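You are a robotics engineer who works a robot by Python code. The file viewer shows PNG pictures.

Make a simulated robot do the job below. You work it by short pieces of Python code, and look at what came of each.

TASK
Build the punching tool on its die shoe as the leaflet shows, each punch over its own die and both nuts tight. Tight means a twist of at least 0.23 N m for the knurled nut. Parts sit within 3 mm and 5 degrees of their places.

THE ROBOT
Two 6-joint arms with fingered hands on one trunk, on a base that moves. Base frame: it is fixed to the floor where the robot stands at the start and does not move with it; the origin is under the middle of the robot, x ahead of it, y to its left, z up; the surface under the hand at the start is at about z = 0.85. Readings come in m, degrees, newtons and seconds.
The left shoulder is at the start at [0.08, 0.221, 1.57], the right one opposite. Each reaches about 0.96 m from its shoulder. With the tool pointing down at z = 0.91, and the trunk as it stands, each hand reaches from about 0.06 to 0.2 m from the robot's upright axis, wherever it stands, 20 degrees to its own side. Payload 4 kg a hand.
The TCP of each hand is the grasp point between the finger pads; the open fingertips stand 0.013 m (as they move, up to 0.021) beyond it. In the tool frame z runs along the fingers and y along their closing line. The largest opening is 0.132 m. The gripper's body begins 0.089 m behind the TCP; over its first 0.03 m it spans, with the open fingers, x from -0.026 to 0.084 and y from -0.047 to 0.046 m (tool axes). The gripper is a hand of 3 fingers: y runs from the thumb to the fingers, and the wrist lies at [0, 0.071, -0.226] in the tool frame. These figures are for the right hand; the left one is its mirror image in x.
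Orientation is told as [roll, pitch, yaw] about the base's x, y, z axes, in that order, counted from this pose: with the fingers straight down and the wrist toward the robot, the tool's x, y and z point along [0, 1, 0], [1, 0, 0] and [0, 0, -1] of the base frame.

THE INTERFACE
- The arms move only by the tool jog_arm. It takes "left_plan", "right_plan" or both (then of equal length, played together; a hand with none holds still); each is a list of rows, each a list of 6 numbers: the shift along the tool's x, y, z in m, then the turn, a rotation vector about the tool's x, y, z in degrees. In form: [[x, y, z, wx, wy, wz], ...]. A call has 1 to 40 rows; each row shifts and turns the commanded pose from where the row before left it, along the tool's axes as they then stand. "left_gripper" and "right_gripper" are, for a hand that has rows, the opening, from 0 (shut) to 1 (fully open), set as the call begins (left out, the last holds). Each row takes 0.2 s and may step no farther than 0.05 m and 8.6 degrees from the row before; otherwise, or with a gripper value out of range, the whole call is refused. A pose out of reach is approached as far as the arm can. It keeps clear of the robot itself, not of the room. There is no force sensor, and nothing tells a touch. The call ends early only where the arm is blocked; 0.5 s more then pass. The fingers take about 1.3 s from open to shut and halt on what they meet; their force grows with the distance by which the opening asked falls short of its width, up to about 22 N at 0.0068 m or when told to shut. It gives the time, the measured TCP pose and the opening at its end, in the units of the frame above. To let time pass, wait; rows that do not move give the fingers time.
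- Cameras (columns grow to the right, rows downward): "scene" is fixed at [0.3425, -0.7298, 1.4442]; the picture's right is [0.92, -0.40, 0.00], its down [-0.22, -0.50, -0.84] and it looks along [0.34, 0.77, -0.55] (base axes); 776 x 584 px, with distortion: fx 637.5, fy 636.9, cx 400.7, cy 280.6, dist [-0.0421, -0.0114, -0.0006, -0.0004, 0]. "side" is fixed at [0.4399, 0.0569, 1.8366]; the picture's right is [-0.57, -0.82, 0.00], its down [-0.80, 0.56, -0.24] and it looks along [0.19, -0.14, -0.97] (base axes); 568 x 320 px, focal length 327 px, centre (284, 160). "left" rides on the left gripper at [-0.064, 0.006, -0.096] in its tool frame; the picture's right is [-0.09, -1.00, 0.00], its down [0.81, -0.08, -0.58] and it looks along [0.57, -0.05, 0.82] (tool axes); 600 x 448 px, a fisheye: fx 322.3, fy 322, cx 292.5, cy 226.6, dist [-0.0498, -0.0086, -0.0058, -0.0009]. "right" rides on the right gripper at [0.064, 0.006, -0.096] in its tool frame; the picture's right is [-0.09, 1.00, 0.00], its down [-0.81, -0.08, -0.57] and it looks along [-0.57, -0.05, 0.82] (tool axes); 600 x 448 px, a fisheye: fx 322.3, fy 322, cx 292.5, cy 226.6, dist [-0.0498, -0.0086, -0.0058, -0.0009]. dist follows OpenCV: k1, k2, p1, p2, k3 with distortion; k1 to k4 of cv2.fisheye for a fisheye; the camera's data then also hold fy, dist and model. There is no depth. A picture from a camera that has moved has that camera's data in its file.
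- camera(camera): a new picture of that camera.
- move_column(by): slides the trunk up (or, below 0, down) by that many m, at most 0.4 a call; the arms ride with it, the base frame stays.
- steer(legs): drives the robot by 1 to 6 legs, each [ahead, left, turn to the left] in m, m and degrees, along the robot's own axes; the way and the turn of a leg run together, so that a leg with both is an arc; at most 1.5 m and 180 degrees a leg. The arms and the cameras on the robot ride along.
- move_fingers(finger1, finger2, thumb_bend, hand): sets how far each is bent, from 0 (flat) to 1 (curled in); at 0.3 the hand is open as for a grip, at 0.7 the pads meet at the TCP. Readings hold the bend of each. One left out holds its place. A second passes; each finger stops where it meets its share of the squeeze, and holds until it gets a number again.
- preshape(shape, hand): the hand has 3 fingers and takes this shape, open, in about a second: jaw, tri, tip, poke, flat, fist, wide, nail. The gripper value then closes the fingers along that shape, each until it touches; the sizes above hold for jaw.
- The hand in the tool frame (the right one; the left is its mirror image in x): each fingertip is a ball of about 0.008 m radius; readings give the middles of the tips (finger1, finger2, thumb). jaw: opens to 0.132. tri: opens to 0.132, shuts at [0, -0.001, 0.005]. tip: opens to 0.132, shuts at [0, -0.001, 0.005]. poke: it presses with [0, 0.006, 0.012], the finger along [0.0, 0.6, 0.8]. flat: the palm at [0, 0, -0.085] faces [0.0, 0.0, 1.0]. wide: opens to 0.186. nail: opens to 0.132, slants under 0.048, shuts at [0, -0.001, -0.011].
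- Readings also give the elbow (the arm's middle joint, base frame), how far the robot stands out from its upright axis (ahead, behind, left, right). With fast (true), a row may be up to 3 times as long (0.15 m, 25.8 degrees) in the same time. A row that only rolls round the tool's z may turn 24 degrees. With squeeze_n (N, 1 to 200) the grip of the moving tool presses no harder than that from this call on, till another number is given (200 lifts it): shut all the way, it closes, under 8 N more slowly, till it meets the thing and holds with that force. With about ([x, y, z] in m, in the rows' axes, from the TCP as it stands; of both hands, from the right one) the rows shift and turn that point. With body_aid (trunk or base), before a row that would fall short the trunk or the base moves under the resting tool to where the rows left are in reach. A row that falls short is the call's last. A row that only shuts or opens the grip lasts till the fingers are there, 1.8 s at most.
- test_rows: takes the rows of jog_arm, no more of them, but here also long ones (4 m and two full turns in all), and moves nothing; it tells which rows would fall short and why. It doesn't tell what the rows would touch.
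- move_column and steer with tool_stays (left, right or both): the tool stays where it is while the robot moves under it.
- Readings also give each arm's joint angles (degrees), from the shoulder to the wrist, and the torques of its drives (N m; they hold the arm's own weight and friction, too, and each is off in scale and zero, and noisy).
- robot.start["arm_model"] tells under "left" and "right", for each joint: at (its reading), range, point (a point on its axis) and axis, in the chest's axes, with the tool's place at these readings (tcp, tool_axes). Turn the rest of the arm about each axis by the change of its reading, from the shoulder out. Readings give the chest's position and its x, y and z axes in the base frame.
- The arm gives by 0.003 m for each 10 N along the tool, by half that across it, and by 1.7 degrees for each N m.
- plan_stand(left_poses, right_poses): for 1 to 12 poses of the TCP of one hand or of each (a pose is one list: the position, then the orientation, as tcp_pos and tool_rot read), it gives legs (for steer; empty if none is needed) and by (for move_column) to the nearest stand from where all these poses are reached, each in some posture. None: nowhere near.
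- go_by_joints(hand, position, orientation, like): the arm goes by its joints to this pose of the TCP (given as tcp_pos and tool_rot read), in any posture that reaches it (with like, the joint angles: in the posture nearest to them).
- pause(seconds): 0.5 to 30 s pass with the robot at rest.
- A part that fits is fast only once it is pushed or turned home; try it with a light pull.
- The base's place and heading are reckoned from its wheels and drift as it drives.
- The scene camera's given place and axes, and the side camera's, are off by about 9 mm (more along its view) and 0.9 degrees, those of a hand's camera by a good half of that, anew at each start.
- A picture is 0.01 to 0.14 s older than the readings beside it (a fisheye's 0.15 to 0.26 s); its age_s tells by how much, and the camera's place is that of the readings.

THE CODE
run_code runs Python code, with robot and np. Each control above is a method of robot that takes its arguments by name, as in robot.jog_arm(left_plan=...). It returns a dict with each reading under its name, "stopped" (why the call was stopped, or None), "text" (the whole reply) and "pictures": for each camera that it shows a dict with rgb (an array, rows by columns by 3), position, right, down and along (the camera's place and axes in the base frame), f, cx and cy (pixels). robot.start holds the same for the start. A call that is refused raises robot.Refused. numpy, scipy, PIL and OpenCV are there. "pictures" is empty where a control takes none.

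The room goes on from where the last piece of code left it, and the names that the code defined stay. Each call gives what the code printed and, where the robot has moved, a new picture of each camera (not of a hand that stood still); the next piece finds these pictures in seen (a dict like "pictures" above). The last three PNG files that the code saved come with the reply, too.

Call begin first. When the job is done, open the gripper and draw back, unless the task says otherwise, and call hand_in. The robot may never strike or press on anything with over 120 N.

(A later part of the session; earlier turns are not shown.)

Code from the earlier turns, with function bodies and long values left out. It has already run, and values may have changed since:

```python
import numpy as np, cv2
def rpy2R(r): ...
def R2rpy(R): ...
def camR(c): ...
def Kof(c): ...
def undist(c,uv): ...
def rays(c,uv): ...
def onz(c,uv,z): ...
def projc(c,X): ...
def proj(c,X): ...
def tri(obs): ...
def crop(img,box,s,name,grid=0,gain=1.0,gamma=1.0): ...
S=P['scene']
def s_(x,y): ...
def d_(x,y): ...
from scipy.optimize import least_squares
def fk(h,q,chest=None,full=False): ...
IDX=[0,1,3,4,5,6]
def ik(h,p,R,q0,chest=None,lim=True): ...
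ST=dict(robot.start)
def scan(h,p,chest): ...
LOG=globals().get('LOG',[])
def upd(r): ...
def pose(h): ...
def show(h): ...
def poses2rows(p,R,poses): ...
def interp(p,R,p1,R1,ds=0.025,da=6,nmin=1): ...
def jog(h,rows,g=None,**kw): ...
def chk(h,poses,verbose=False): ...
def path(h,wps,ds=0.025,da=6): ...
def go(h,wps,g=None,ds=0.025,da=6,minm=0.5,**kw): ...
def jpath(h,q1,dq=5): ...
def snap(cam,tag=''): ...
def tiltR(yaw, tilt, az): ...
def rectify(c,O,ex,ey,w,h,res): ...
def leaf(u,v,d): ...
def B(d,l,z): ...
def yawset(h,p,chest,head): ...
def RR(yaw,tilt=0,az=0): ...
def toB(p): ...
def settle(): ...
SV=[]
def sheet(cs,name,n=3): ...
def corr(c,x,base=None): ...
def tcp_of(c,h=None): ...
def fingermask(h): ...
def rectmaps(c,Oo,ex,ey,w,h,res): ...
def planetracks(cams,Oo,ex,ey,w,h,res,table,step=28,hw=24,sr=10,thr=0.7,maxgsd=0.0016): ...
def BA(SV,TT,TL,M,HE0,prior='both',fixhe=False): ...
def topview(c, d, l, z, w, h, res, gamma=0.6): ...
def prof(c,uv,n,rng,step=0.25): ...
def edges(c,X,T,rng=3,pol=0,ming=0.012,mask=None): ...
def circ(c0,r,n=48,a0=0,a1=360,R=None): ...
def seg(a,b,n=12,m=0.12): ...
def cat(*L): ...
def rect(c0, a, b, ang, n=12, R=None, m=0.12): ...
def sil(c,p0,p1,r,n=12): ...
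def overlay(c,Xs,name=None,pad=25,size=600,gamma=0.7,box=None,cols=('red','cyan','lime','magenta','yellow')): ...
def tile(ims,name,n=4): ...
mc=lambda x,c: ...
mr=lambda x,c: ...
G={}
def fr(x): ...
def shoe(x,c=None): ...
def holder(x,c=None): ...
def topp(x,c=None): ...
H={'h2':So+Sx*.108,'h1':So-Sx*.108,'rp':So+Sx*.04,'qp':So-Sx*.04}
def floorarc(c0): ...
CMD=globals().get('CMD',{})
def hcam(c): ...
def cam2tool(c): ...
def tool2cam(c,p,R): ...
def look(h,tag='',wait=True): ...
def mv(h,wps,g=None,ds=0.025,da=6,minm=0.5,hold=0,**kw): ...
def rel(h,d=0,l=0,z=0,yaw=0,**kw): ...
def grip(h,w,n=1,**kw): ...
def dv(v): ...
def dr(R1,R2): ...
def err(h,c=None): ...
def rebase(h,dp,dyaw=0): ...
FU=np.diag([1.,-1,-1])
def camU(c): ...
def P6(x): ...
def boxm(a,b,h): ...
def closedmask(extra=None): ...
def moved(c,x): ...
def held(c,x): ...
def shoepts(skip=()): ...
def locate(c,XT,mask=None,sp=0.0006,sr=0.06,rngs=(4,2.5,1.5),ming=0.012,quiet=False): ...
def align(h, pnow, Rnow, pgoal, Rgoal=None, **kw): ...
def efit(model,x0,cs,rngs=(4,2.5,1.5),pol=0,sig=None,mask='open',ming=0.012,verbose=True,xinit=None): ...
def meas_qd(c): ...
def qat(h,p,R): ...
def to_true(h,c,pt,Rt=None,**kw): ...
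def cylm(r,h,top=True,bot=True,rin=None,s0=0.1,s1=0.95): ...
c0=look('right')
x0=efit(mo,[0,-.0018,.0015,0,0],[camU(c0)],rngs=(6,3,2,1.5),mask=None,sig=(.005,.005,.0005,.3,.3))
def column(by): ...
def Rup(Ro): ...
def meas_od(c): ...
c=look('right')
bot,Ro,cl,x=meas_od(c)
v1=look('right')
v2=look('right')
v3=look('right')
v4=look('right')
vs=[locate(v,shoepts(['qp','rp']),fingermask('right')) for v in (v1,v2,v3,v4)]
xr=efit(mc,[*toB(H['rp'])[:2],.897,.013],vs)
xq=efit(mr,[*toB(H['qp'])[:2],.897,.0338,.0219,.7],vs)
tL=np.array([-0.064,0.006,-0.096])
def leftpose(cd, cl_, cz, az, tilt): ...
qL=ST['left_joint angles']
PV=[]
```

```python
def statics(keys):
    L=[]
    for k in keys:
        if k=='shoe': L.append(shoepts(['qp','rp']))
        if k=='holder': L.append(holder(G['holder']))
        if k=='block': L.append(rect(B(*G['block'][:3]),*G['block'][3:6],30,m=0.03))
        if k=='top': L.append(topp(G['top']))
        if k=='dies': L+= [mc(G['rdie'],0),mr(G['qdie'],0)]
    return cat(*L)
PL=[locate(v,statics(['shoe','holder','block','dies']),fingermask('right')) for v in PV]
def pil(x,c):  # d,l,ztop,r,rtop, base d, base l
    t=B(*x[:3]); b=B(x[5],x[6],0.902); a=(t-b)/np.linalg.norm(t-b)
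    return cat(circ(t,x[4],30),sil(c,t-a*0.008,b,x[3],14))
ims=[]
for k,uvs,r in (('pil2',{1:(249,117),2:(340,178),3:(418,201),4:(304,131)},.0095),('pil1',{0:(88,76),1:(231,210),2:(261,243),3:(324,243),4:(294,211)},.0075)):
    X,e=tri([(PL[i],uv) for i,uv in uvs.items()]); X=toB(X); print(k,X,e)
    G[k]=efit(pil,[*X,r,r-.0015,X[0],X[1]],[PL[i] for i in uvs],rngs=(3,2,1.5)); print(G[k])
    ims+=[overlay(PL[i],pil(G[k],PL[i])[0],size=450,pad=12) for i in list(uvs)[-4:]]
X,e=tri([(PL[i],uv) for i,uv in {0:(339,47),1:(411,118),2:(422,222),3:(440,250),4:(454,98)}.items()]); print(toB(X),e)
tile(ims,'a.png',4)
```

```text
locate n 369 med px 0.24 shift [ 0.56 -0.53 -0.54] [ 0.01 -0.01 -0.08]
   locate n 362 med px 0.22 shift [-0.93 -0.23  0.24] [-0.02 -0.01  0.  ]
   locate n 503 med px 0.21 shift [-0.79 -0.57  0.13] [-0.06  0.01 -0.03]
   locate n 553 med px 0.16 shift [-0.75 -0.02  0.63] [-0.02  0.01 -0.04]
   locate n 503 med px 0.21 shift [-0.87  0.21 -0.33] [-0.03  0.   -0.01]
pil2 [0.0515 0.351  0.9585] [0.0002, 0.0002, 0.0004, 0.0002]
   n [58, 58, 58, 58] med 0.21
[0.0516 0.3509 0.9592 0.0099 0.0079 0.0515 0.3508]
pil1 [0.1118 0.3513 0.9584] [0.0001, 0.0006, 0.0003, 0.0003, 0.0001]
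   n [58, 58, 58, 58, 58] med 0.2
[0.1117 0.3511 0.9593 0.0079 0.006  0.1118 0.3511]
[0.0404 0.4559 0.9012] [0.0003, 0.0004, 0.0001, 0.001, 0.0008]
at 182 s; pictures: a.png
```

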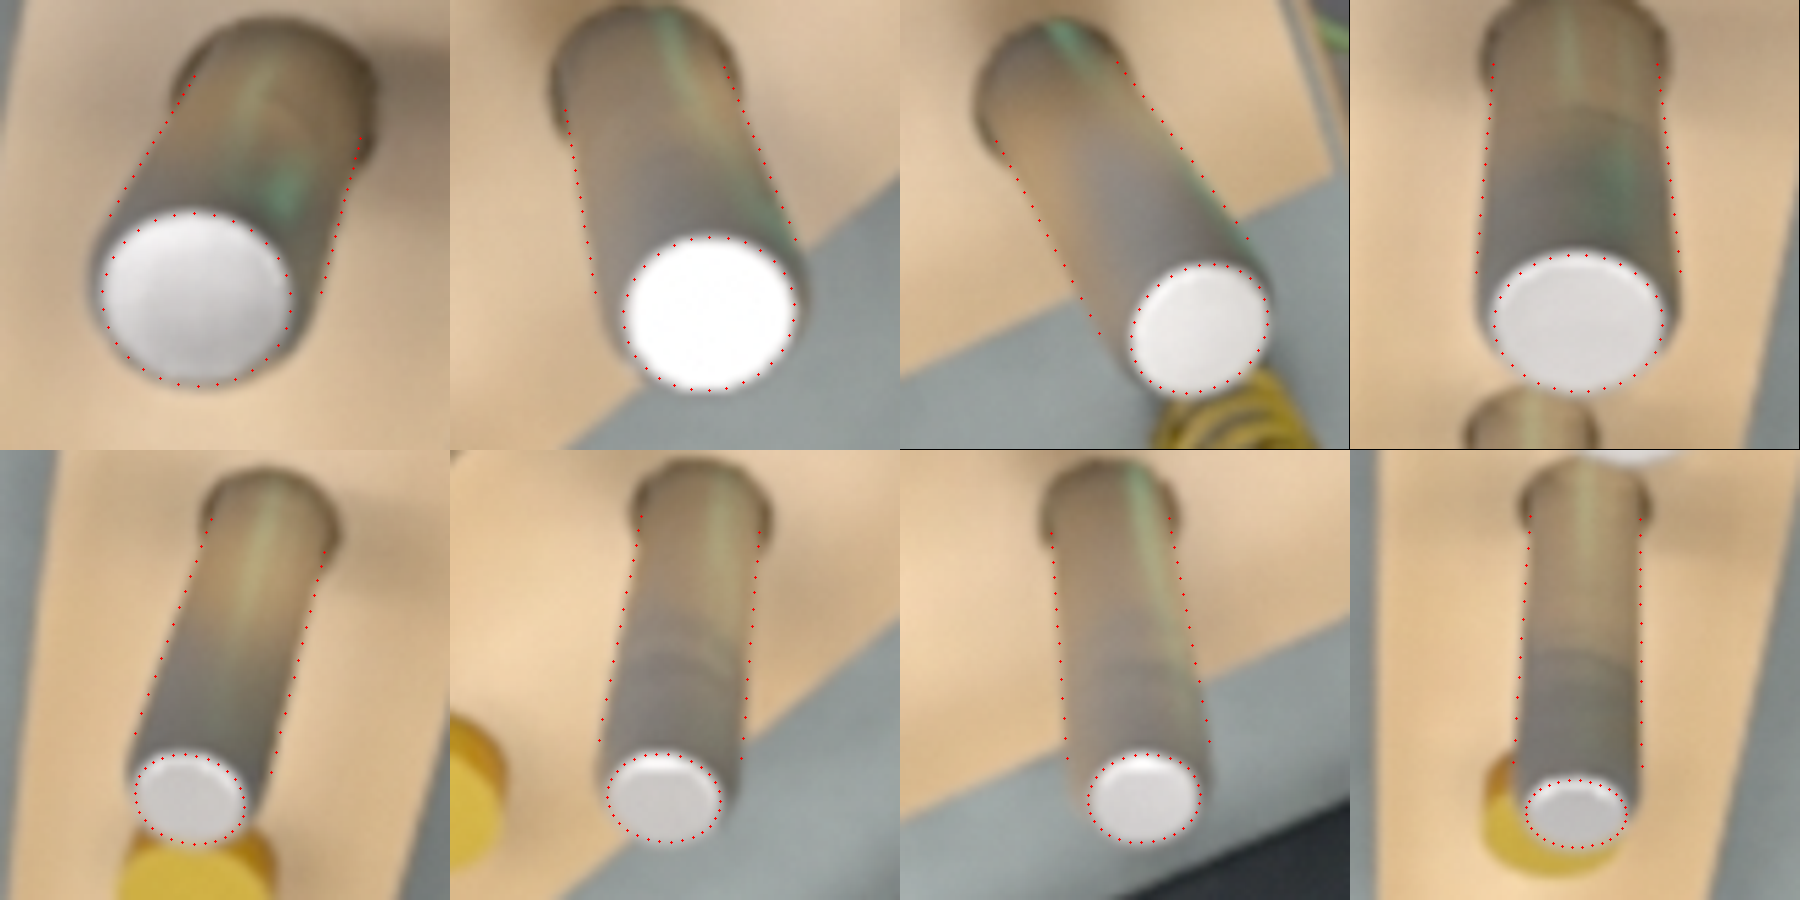

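```python
def pilm(r,L,s1=None,tip=False):
    def m(x,c):
        o,R=P6([*x[:5],0]); a=R[:,2]; LL=L if len(x)<6 else x[5]
        parts=[circ(o,r-.002,30,R=R),sil(c,o-a*0.006,o-a*(s1 or (LL-.006)),r,24)]
        if tip:
            b=o-a*(LL-0.003); v=R.T@(np.array(c['position'])-b); an=np.degrees(np.arctan2(v[1],v[0])); parts.append(circ(b,r,12,an-55,an+65,R=R))
        return cat(*parts)
    return m
def tipmask():
    m=np.ones((448,600),np.uint8); c=camU({**LOG[-1]}) if LOG[-1]['cam']=='right' else camU(SV[0])
    for f in np.array(ST['right_fingertips']):
        for k in np.linspace(0,0.05,12):
            X=FU@(f+k*np.array([0,np.sign(f[1])*0.75,-0.66])); uv=proj(c,X)[0]; rr=0.0098/np.linalg.norm(X-c['position'])*322
            cv2.circle(m,(int(round(uv[0])),int(round(uv[1]))),int(rr),0,-1)
    return m
Rg=RR(103); P2=B(*G['pil2'][:3])
print(qat('right',P2+[0,0,.05],Rg),qat('right',P2-[0,0,.02],Rg))
mv('right',[(P2+[0,0,.03]-0.0019*Rg[:,1],Rg)],g=0.042/0.132); c=look('right'); err('right',c)
x=efit(pil,G['pil2'],[c],mask=tipmask(),sig=(1,1,1e-5,1e-5,1e-5,1,1)); print(x-G['pil2'])
assert np.abs(x-G['pil2']).max()<0.002
to_true('right',c,B(x[0],x[1],.939)-0.0019*Rg[:,1],Rg,ds=0.01); c0=look('right'); err('right',c0)
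mp=pilm(.01,.09,s1=.055)
x0=efit(mp,[0,-.0019,.0203,0,0],[camU(c0)],rngs=(6,3,2,1.5),mask=tipmask(),sig=(.005,.005,.0005,.2,.2)); print(np.round(x0[:3]*1000,2),x0[3:])
overlay(camU(c0),mp(x0,camU(c0))[0],'a.png',size=800,pad=50)
```

```text
(array([ -17,   -5,  109,  -41, -103,  -95]), 0.0) (array([-17,  -6,  97, -40, -94, -88]), 0.0)
right at [0.0534 0.3486 0.9893] meas-cmd mm [ 1.34 -0.42  0.04] deg [-0.19 -0.17 -0.32] q [ -17   -6  107  -41 -101  -93] tq [-0.78  7.38  7.19 -0.65  0.18 -0.13]
   n [58] med 0.52
[ 0.002   0.0002  0.     -0.      0.     -0.0023 -0.0013]
Traceback (most recent call last):
  File "code40", line 21, in <module>
    assert np.abs(x-G['pil2']).max()<0.002
           ^^^^^^^^^^^^^^^^^^^^^^^^^^^^^^^
AssertionError
at 184 s; pictures: scene, right, side
```

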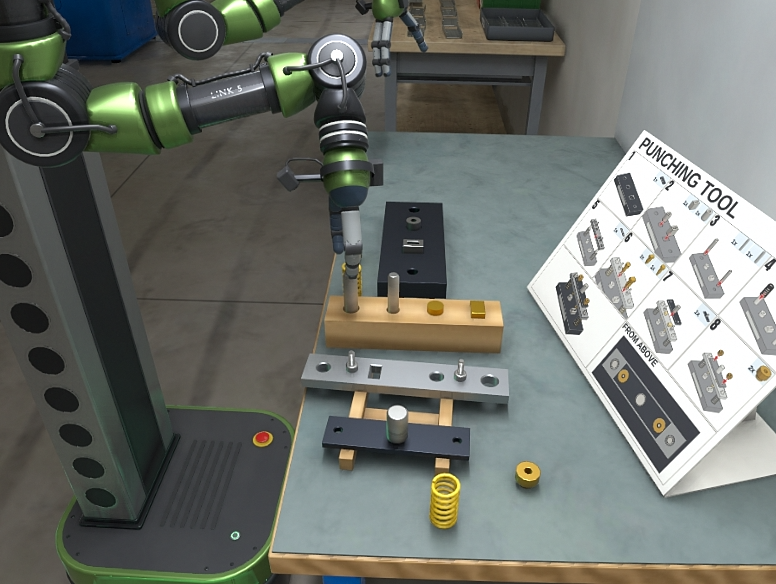

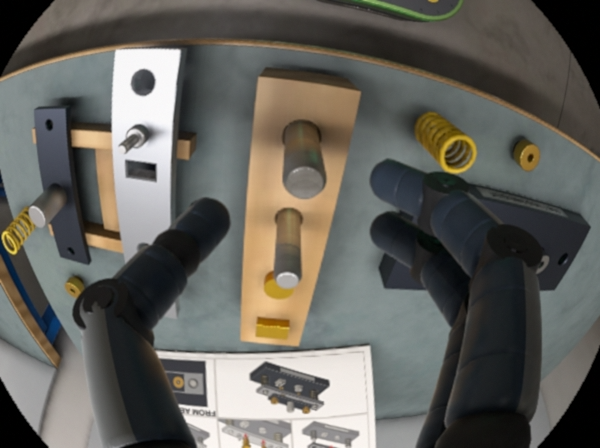

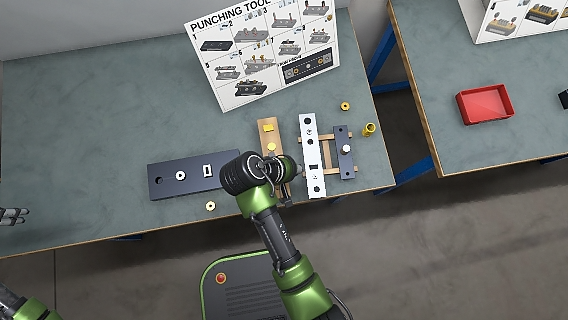

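```python
cl=locate(c,statics(['shoe','holder','block']),closedmask()); err('right',cl)
overlay(cl,[pil(G['pil2'],cl)[0],pil(G['pil1'],cl)[0]],'a.png',size=900,pad=20)
```

```text
locate n 304 med px 0.19 shift [-1.79 -0.11  0.18] [-0.    0.03  0.  ]
right at [0.0515 0.3485 0.9894] meas-cmd mm [-0.5  -0.56  0.18] deg [-0.21 -0.14 -0.32] q [ -17   -6  107  -41 -101  -93] tq [-0.78  7.38  7.19 -0.65  0.18 -0.13]
at 184 s; pictures: a.png
```

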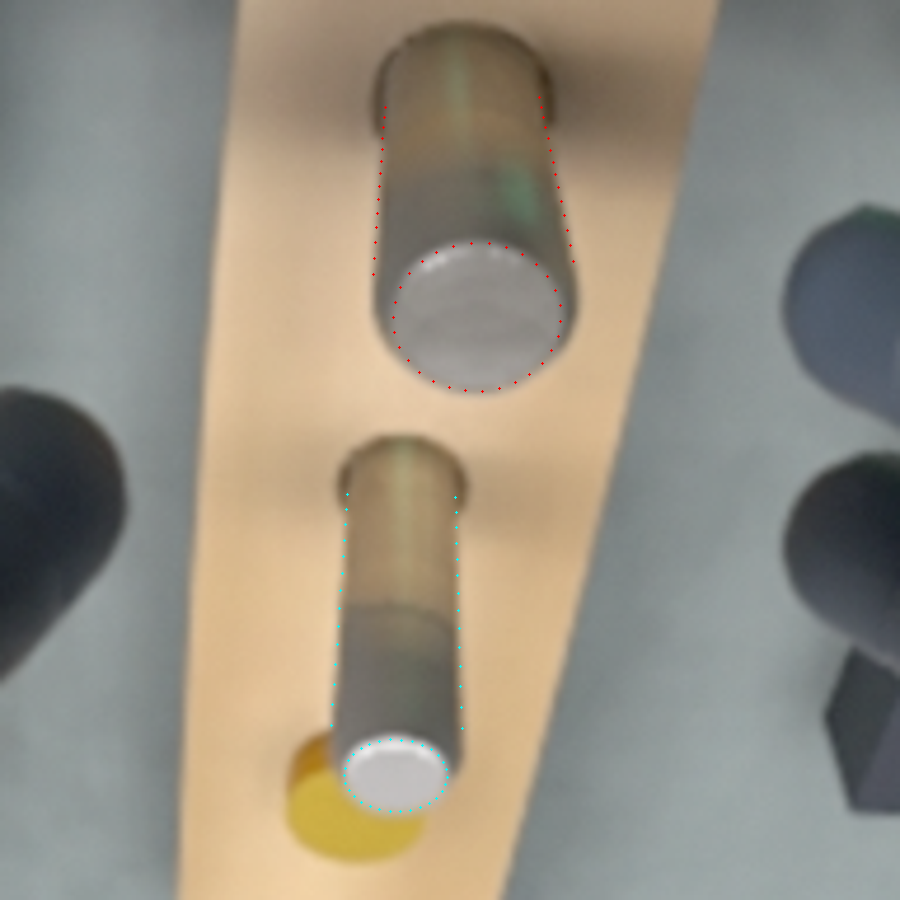

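```python
def lookloc(keys,mask=None,**kw):
    c=look('right'); return locate(c,statics(keys),closedmask() if mask is None else mask,sp=0.0008,**kw)
def servo(cl,pt,Rt,keys,tol=0.0005,n=3,mask=None,**kw):
    for k in range(n):
        to_true('right',cl,pt,Rt if k==0 else None,**kw); cl=lookloc(keys,mask,quiet=True); e=cam2tool(cl)[0]-pt; print('  servo',dv(e))
        if np.linalg.norm(e[:2])<tol and abs(e[2])<2*tol: break
    return cl
c0=servo(cl,B(*G['pil2'][:2],.939)-0.0019*Rg[:,1],Rg,['shoe','holder','block'],ds=0.01); err('right',c0)
mp=pilm(.01,.09,s1=.055)
x0=efit(mp,[0,-.0019,.0203,0,0],[camU(c0)],rngs=(4,3,2,1.5),mask=tipmask(),sig=(.005,.005,.0005,.2,.2)); print(np.round(x0[:3]*1000,2),x0[3:])
ims=[overlay(camU(c0),mp(x0,camU(c0))[0],box=(220,120,380,320),size=600)]
assert np.hypot(x0[0],x0[1]+.0019)<0.002
grip('right',0.027); grip('right',0,squeeze_n=20); c1=lookloc(['shoe','holder','block']); err('right',c1)
x1=efit(mp,x0,[camU(c1)],rngs=(4,3,2,1.5),mask=tipmask(),sig=(.005,.005,.0005,2,2)); print(np.round(x1[:3]*1000,2),x1[3:])
ims.append(overlay(camU(c1),mp(x1,camU(c1))[0],box=(220,120,380,320),size=600))
rel('right',z=0.06,ds=0.006); c2=lookloc(['shoe','holder','block']); err('right',c2); print(ST['right_grip_width'])
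x2=efit(mp,x1,[camU(c2)],rngs=(4,3,2,1.5),mask=tipmask(),sig=(.005,.005,.0005,2,2)); print(np.round(x2[:3]*1000,2),x2[3:])
ims.append(overlay(camU(c2),mp(x2,camU(c2))[0],box=(220,80,380,320),size=600)); tile(ims,'a.png',3)
sc=snap('scene'); crop(sc,(300,190,420,340),6,'b.png',grid=10)
```

```text
servo [-0.18 -0.28 -0.51]
right at [0.0518 0.3487 0.9385] meas-cmd mm [-0.67 -0.84 -0.33] deg [ 0.   -0.1  -0.09] q [-17  -6  98 -40 -94 -88] tq [ 0.06  7.1   7.73 -0.6   0.08 -0.14]
   n [74] med 0.24
[-0.38 -2.21 20.86] [0.1164 0.0555]
grip 0.0266 [0.62, 0.62, 0.62] [[0.012, 0.0212, 0.0046], [-0.0121, 0.0219, 0.0052], [-0.0001, -0.0235, 0.0039]]
grip 0.0113 [0.67, 0.67, 0.67] [[0.012, 0.0137, 0.0047], [-0.0118, 0.0127, 0.0052], [0.0004, -0.0131, 0.0028]]
   locate n 285 med px 0.25 shift [-1.35  0.1  -0.98] [-0.01 -0.02 -0.01]
right at [0.0518 0.3487 0.9381] meas-cmd mm [-0.68 -0.91 -0.68] deg [ 0.08  0.   -0.06] q [-17  -6  98 -40 -94 -88] tq [ 0.57  7.69  8.56 -0.89  0.11 -0.13]
   n [33] med 0.16
[-0.74 -4.14 21.09] [1.9136 1.7414]
   locate n 320 med px 0.2 shift [-1.02 -0.12  0.16] [-0.02  0.   -0.02]
right at [0.0515 0.348  0.9991] meas-cmd mm [-0.98 -1.55  0.26] deg [-0.   -0.07 -0.12] q [ -17   -6  108  -41 -102  -95] tq [-0.31  8.08  7.68 -0.91  0.2  -0.16]
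0.0109
   n [32] med 0.12
[-0.55 -4.15 21.29] [2.5812 2.5443]
at 193 s; pictures: scene, right, side, a.png, b.png
```

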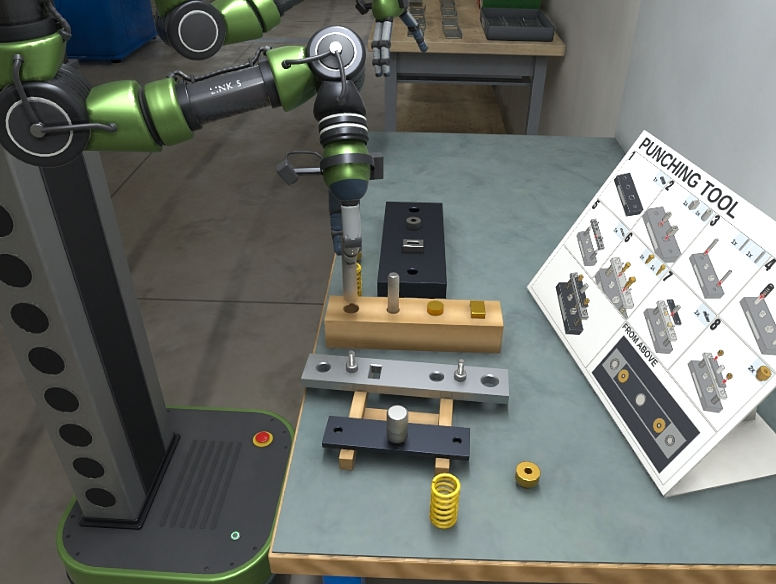

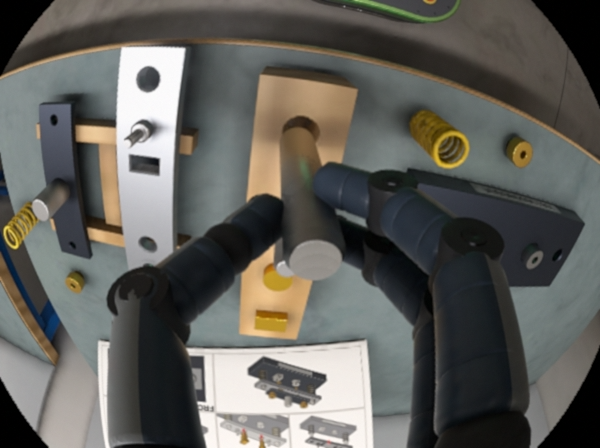

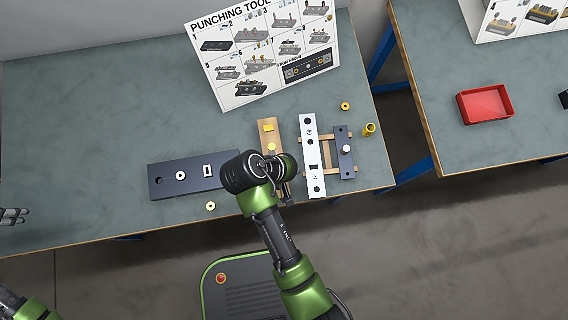

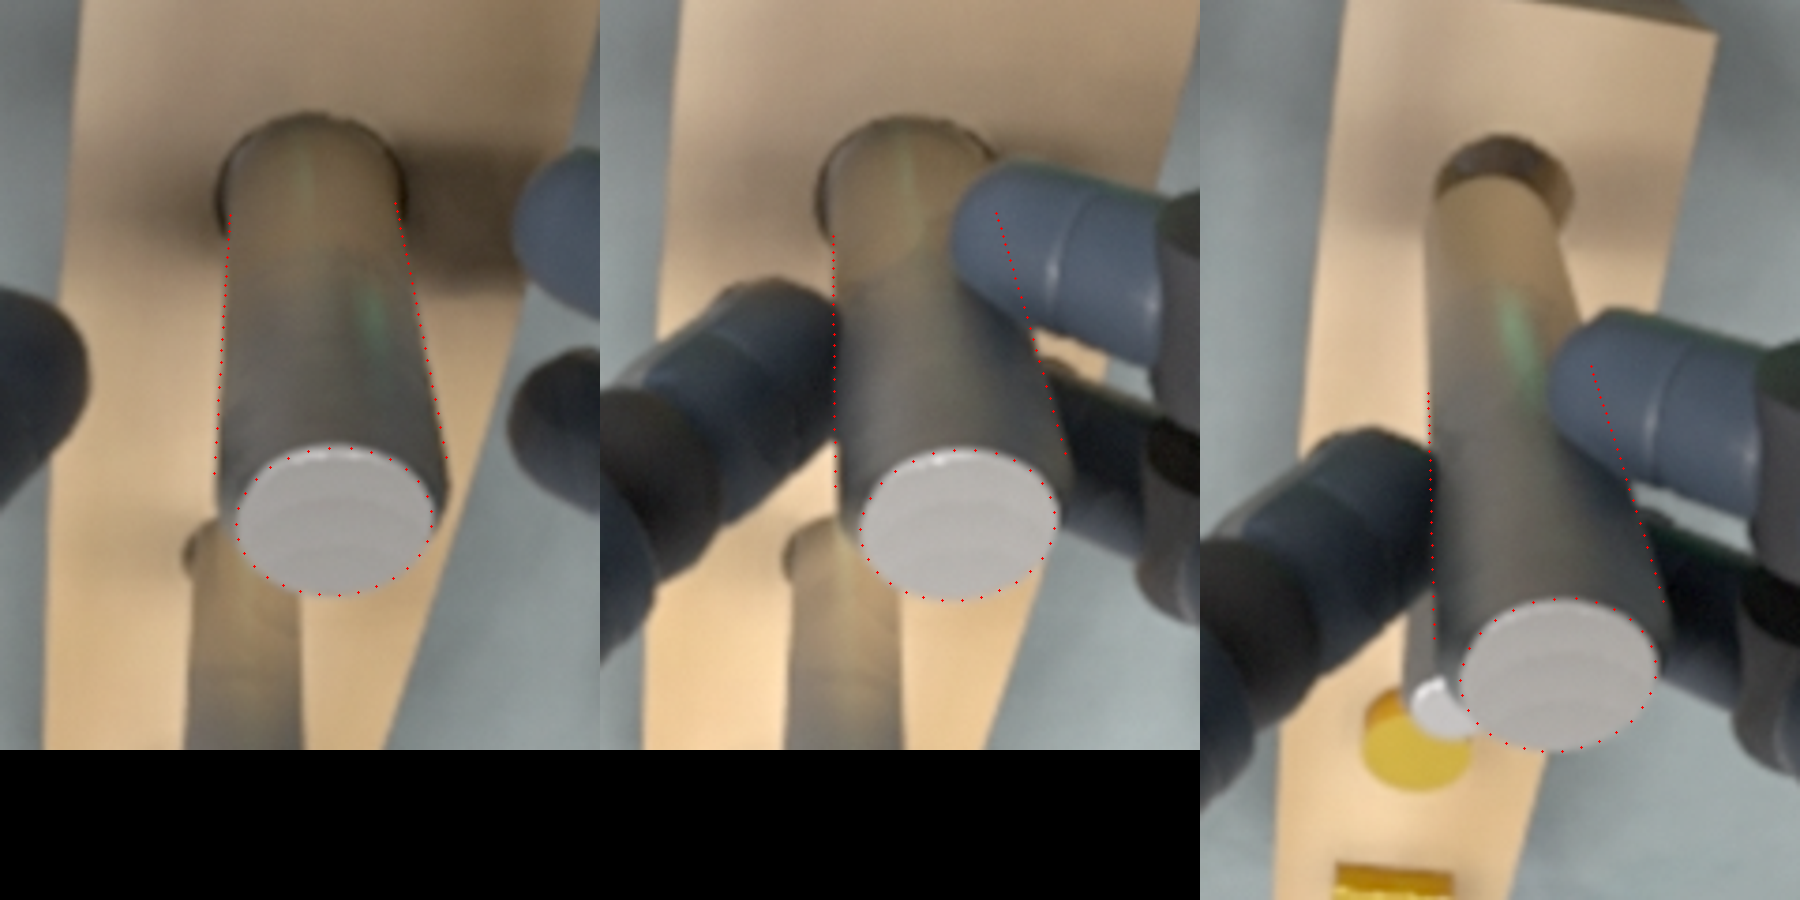

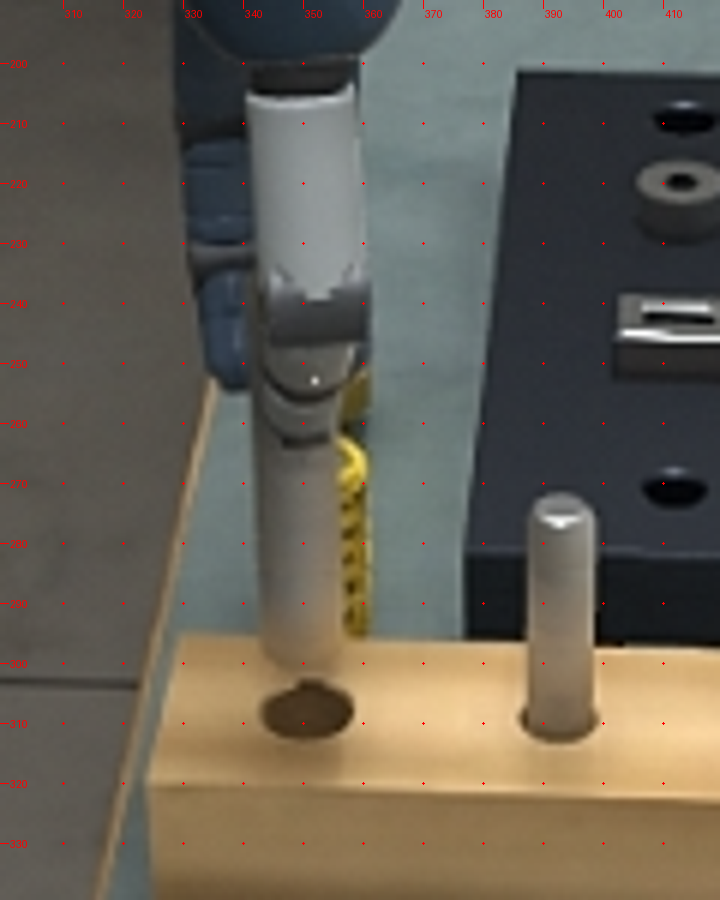

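```python
Ho,HR=fr(G['holder']); To,TR=fr(G['top'])
cp_=[(H['h1'],s_(463,320)),(H['qp'],s_(466,243)),(H['rp'],s_(467,164)),(H['h2'],s_(469,103)),(B(*G['pr'][:3]),s_(544,438)),(Ho-HR[:,0]*.108,s_(152,654)),(Ho+HR[:,0]*.108,s_(735,702)),(To-TR[:,0]*.07,s_(203,874)),(To+TR[:,0]*.07,s_(620,910)),(B(*G['sh'][:3]),s_(411,813)),(B(*G['qd'][:3]),s_(125,1083)),(B(*G['od'][:3]),s_(814,848)),(B(*G['nutB'][:3]),s_(868,1016)),(B(*G['nutA'][:3]),s_(258,246)),(B(*G['pil1'][:3]),s_(398,330))]
Xs=np.array([a for a,b in cp_]); us=np.array([b for a,b in cp_])
r=least_squares(lambda x:np.r_[(proj(moved(S,x),Xs)-us).ravel(),x[:3]/0.01,x[3:]/1],np.zeros(6),x_scale='jac'); print(r.x,np.abs(r.fun[:-6]).mean())
S1=moved(S,r.x); S1={**S1,'rgb':sc['rgb'],'cam':'scene'}; S1.pop('_g',None)
allst=cat(statics(['shoe','holder','block','top','dies']),mc(G['nutB'],0),mc(G['sh'],0),mc(G['pr'],0),mr(G['pq'],0))
S2=locate(S1,allst,None,sp=0.005,sr=0.4,rngs=(2.5,1.5,1.2))
def scam():
    c=snap('scene'); d={k:v for k,v in S2.items() if k!='_g'}; d['rgb']=c['rgb']; return d
overlay(S2,[allst[0],pil(G['pil1'],S2)[0]],'a.png',box=(290,190,550,500),size=1200)
def camUW(cw,cl):  # a world camera expressed in the upright tool frame of cl
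    p,R=cam2tool(cl); RU=R@FU; d=dict(cw); d['position']=RU.T@(np.array(cw['position'])-p); d['right'],d['down'],d['along']=(RU.T@camR(cw)).T; return d
def pilm(r,L):
    def m(x,c):
        o,R=P6([*x[:5],0]); a=R[:,2]; LL=L if len(x)<6 else x[5]
        b=o-a*(LL-0.004); v=R.T@(np.array(c['position'])-b); an=np.degrees(np.arctan2(v[1],v[0]))
        if c['cam']=='right': return cat(circ(o,r-.002,30,R=R),sil(c,o-a*0.006,o-a*(LL-.006),r,30),circ(b,r,12,an-55,an+65,R=R))
        return cat(sil(c,o-a*0.055,o-a*(LL-.006),r,14),circ(o-a*LL,r-.002,6,an-35,an+49,R=R))
    return m
mp=pilm(.01,.1); cs_=[camU(c2),camUW(S2,c2)]
x=efit(mp,[*x2[:4],0.5,.1],cs_,rngs=(3,2,1.5),mask=[tipmask(),None],sig=(.005,.005,.0005,2,2,.005)); print(np.round(x[:3]*1000,2),x[3:])
tile([overlay(cc,mp(x,cc)[0],size=800,pad=15) for cc in cs_],'b.png')
```

```text
[ 0.0079  0.0074 -0.003  -1.0165 -0.4443  1.1477] 0.19446308988205865
   locate n 911 med px 0.17 shift [-0.6  -0.28  2.93] [-0.08  0.02 -0.03]
   n [64, 34] med 0.13
[-0.5  -4.14 21.62] [ 2.4723 -0.2552  0.105 ]
at 193 s; pictures: a.png, b.png
```

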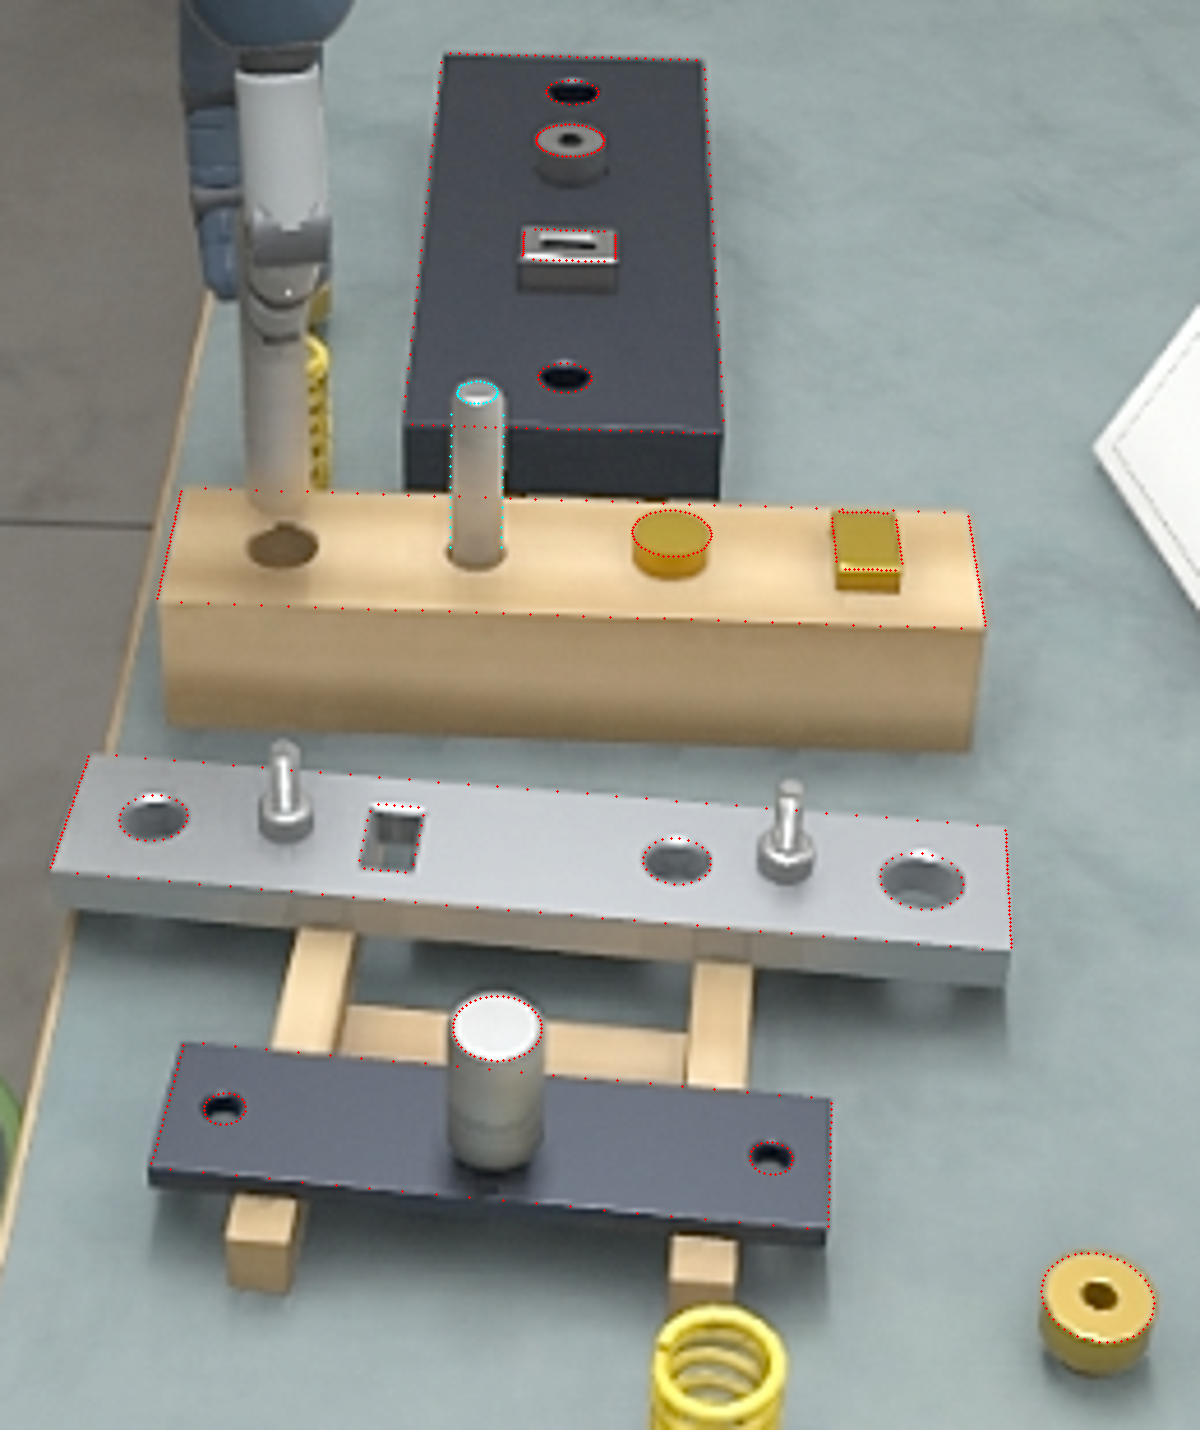

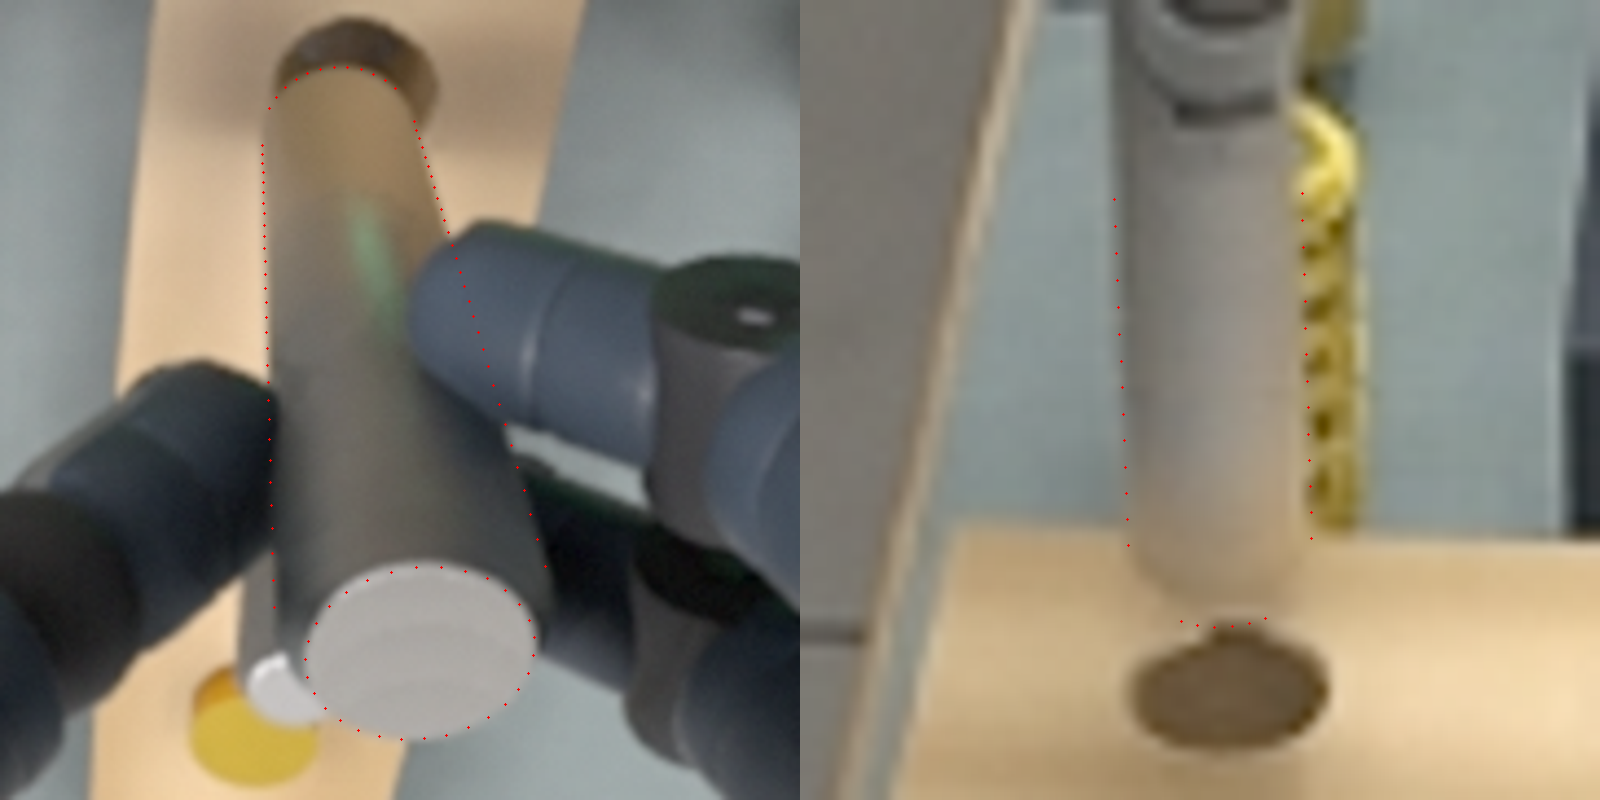

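```python
xp=x.copy(); xp[5]=0.1045
def pmask(): 
    return closedmask([(272,110),(330,110),(352,290),(275,290)])
def meas_pil(hole,r,keys=('shoe','dies'),draw=None):
    global xp
    cl=lookloc(keys,pmask(),quiet=True); cs_=[camU(cl),camUW(scam(),cl)]; m=pilm(r,xp[5])
    x=efit(m,xp,cs_,rngs=(3,2,1.5),mask=[tipmask(),None],sig=(.002,.002,.0005,1.5,1.5,.0003),verbose=False)
    o,Ro=held(cl,[*x[:5],0]); bot=o-Ro[:,2]*x[5]
    print('inhand',np.round(x[:3]*1000,2),x[3:],'tip-hole',dv(bot-hole),'tilt',dr(Ro,Rup(Ro))[:2],'tq',np.array(ST['right_joint torques'])[IDX])
    if draw: tile([overlay(cc,[m(x,cc)[0],circ((hole-cam2tool(cl)[0])@cam2tool(cl)[1]@FU,r+.0013,24)[0]],size=800,pad=15,gamma=0.5) for cc in cs_],draw)
    return bot,Ro,cl,x
mv('right',[(B(.0515,.35,1.025),RR(108),0.015),(B(.06,.45,1.03),RR(122)),(B(.13,.68,1.02),RR(125)),(H['h2']+[0,0,.083+.025],RR(125),0.015)],ds=0.025)
bot,Ro,cl,x=meas_pil(H['h2'],.01); err('right',cl)
align('right',bot,Ro,H['h2']+[0,0,.008],Rup(Ro),ds=0.005); bot,Ro,cl,x=meas_pil(H['h2'],.01,draw='a.png'); err('right',cl)
```

```text
inhand [-0.22 -3.83 21.94] [ 2.1791 -0.269   0.1044] tip-hole [ 1.53 -1.93 24.31] tilt [-2.13 -1.12] tq [-0.09 21.45  8.75 -0.75 -0.05 -0.21]
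right at [0.1352 0.6986 0.9859] meas-cmd mm [ 1.53 -1.38 -1.26] deg [-0.19 -0.1  -0.19] q [-49  35  50 -39 -95 -76] tq [-0.09 21.45  8.75 -0.75 -0.05 -0.21]
inhand [-0.29 -3.85 21.91] [ 2.2599 -0.3719  0.1045] tip-hole [-1.44  0.17  7.57] tilt [-0.03  0.14] tq [ 0.2  20.59  7.47 -0.67 -0.09 -0.11]
right at [0.1341 0.6977 0.9691] meas-cmd mm [ 0.23 -1.13 -1.74] deg [-0.1   0.   -0.09] q [-48  34  48 -37 -92 -75] tq [ 0.2  20.59  7.47 -0.67 -0.09 -0.11]
at 199 s; pictures: scene, right, side, a.png
```

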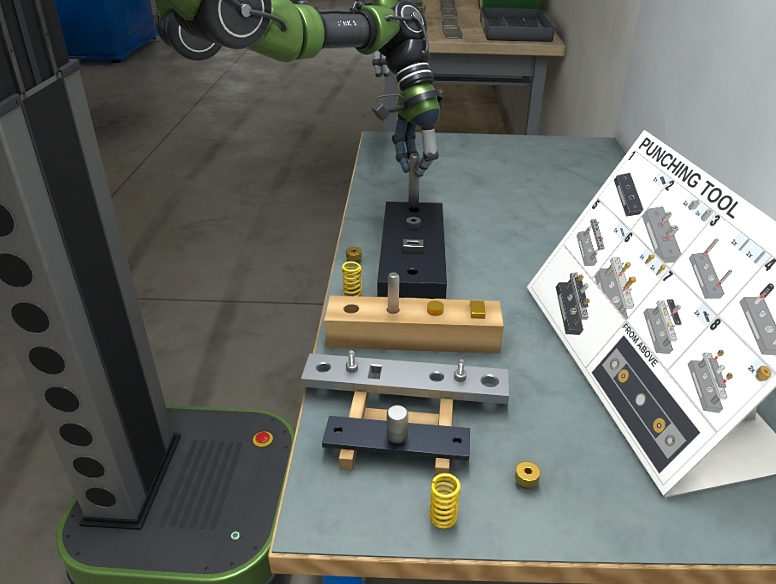

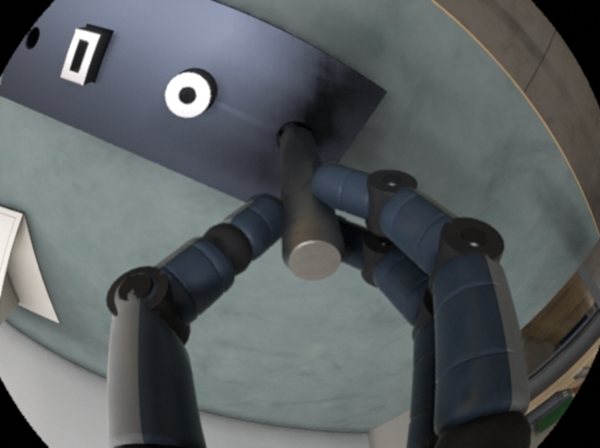

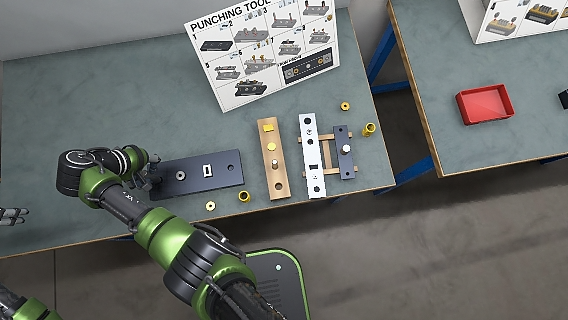

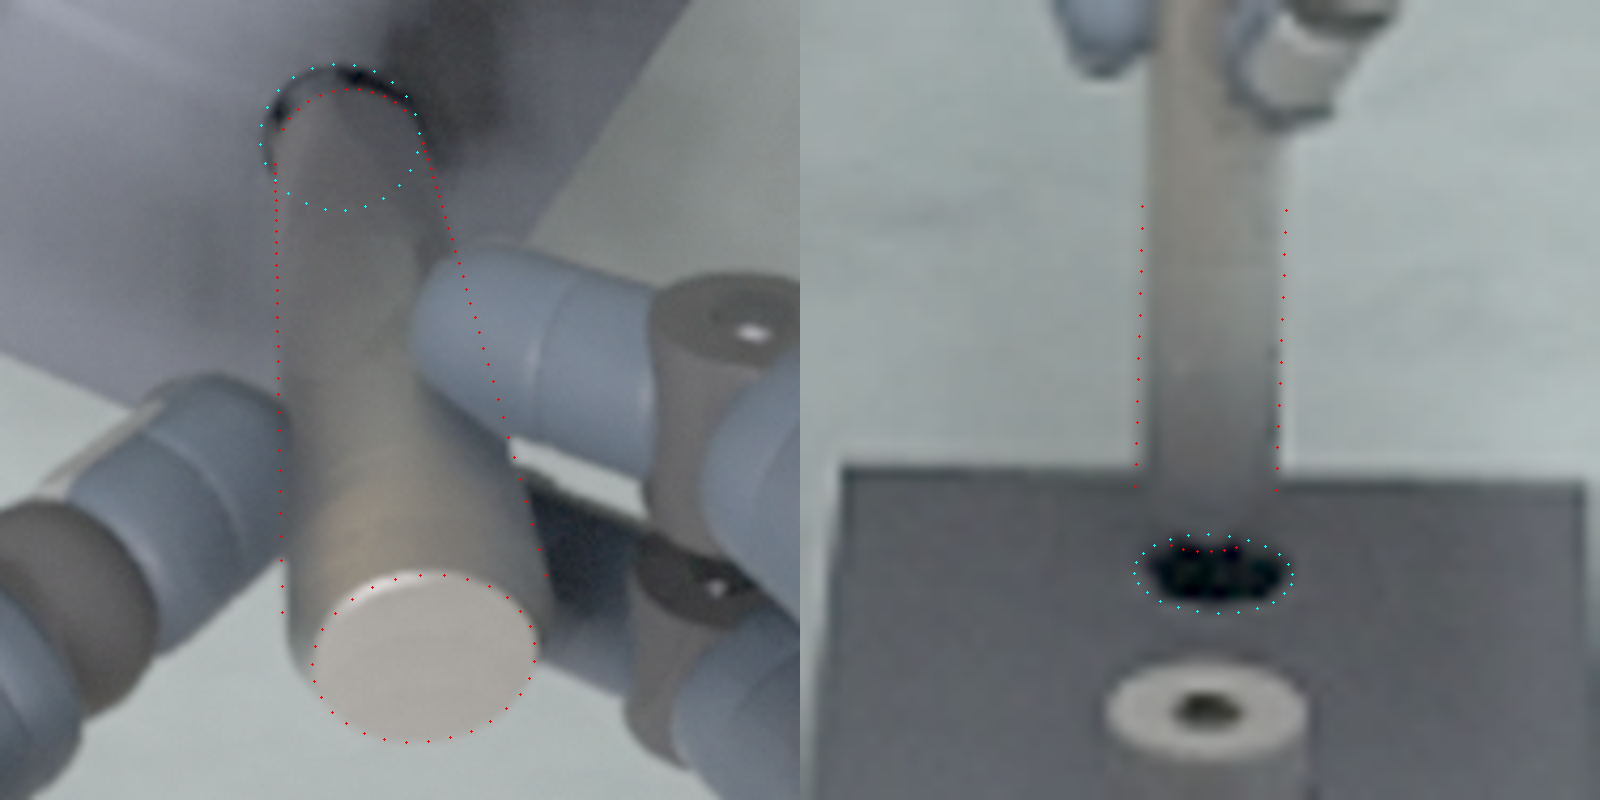

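```python
def insert_pil(hole,r,bot,Ro,x):
    for k in range(4):
        f=1 if k==0 else 0.8
        align('right',bot,Ro,np.r_[(hole*f+bot*(1-f))[:2],hole[2]+0.0025],None,ds=0.003,hold=1); bot,Ro,cl,x=meas_pil(hole,r)
        if np.linalg.norm((bot-hole)[:2])<0.0006: break
    assert np.linalg.norm((bot-hole)[:2])<0.001
    z0=x[2]
    for dep in (0.005,0.012,0.018):
        rel('right',z=hole[2]-dep-bot[2],ds=0.002); bot,Ro,cl,x=meas_pil(hole,r,draw='a.png'); err('right',cl)
        if x[2]-z0>0.0012 or bot[2]>hole[2]-dep+0.0025: print('resists'); break
    return bot,Ro,cl,x
bot,Ro,cl,x=insert_pil(H['h2'],.01,bot,Ro,x)
```

```text
inhand [-0.13 -3.84 22.07] [ 2.2672 -0.3689  0.1044] tip-hole [0.73 0.14 3.52] tilt [-0.05  0.15] tq [-0.53 21.59  7.34 -0.54 -0.05 -0.09]
inhand [-0.24 -3.84 21.96] [ 2.2776 -0.3718  0.1045] tip-hole [-0.09  0.41  2.75] tilt [-0.07  0.13] tq [-0.52 20.78  7.84 -0.72  0.01 -0.19]
inhand [-0.52 -3.2  21.65] [ 1.5734 -0.5987  0.1046] tip-hole [-0.83  0.45 -5.97] tilt [0.37 0.71] tq [ 0.06 20.47  6.97 -0.78 -0.15 -0.21]
right at [0.1352 0.6976 0.9559] meas-cmd mm [ 0.48 -0.92 -1.05] deg [-0.13 -0.   -0.08] q [-48  35  44 -37 -89 -73] tq [ 0.06 20.47  6.97 -0.78 -0.15 -0.21]
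inhand [-0.28 -3.27 21.88] [ 1.6271 -0.159   0.1045] tip-hole [  0.33   1.01 -11.08] tilt [0.62 0.36] tq [-0.73 21.55  8.04 -0.69 -0.15 -0.17]
right at [0.1359 0.6978 0.9506] meas-cmd mm [ 1.23 -0.71 -0.39] deg [-0.1   0.04 -0.12] q [-48  36  42 -37 -88 -72] tq [-0.73 21.55  8.04 -0.69 -0.15 -0.17]
inhand [ 0.29 -3.17 22.26] [1.3789 0.7155 0.1044] tip-hole [  0.34   1.33 -17.78] tilt [ 1.27 -0.23] tq [-0.05 20.73  7.31 -0.61 -0.07 -0.32]
right at [0.1352 0.6973 0.9433] meas-cmd mm [ 0.56 -1.18 -0.72] deg [-0.14  0.02 -0.09] q [-48  36  40 -37 -87 -71] tq [-0.05 20.73  7.31 -0.61 -0.07 -0.32]
at 206 s; pictures: scene, right, side, a.png
```

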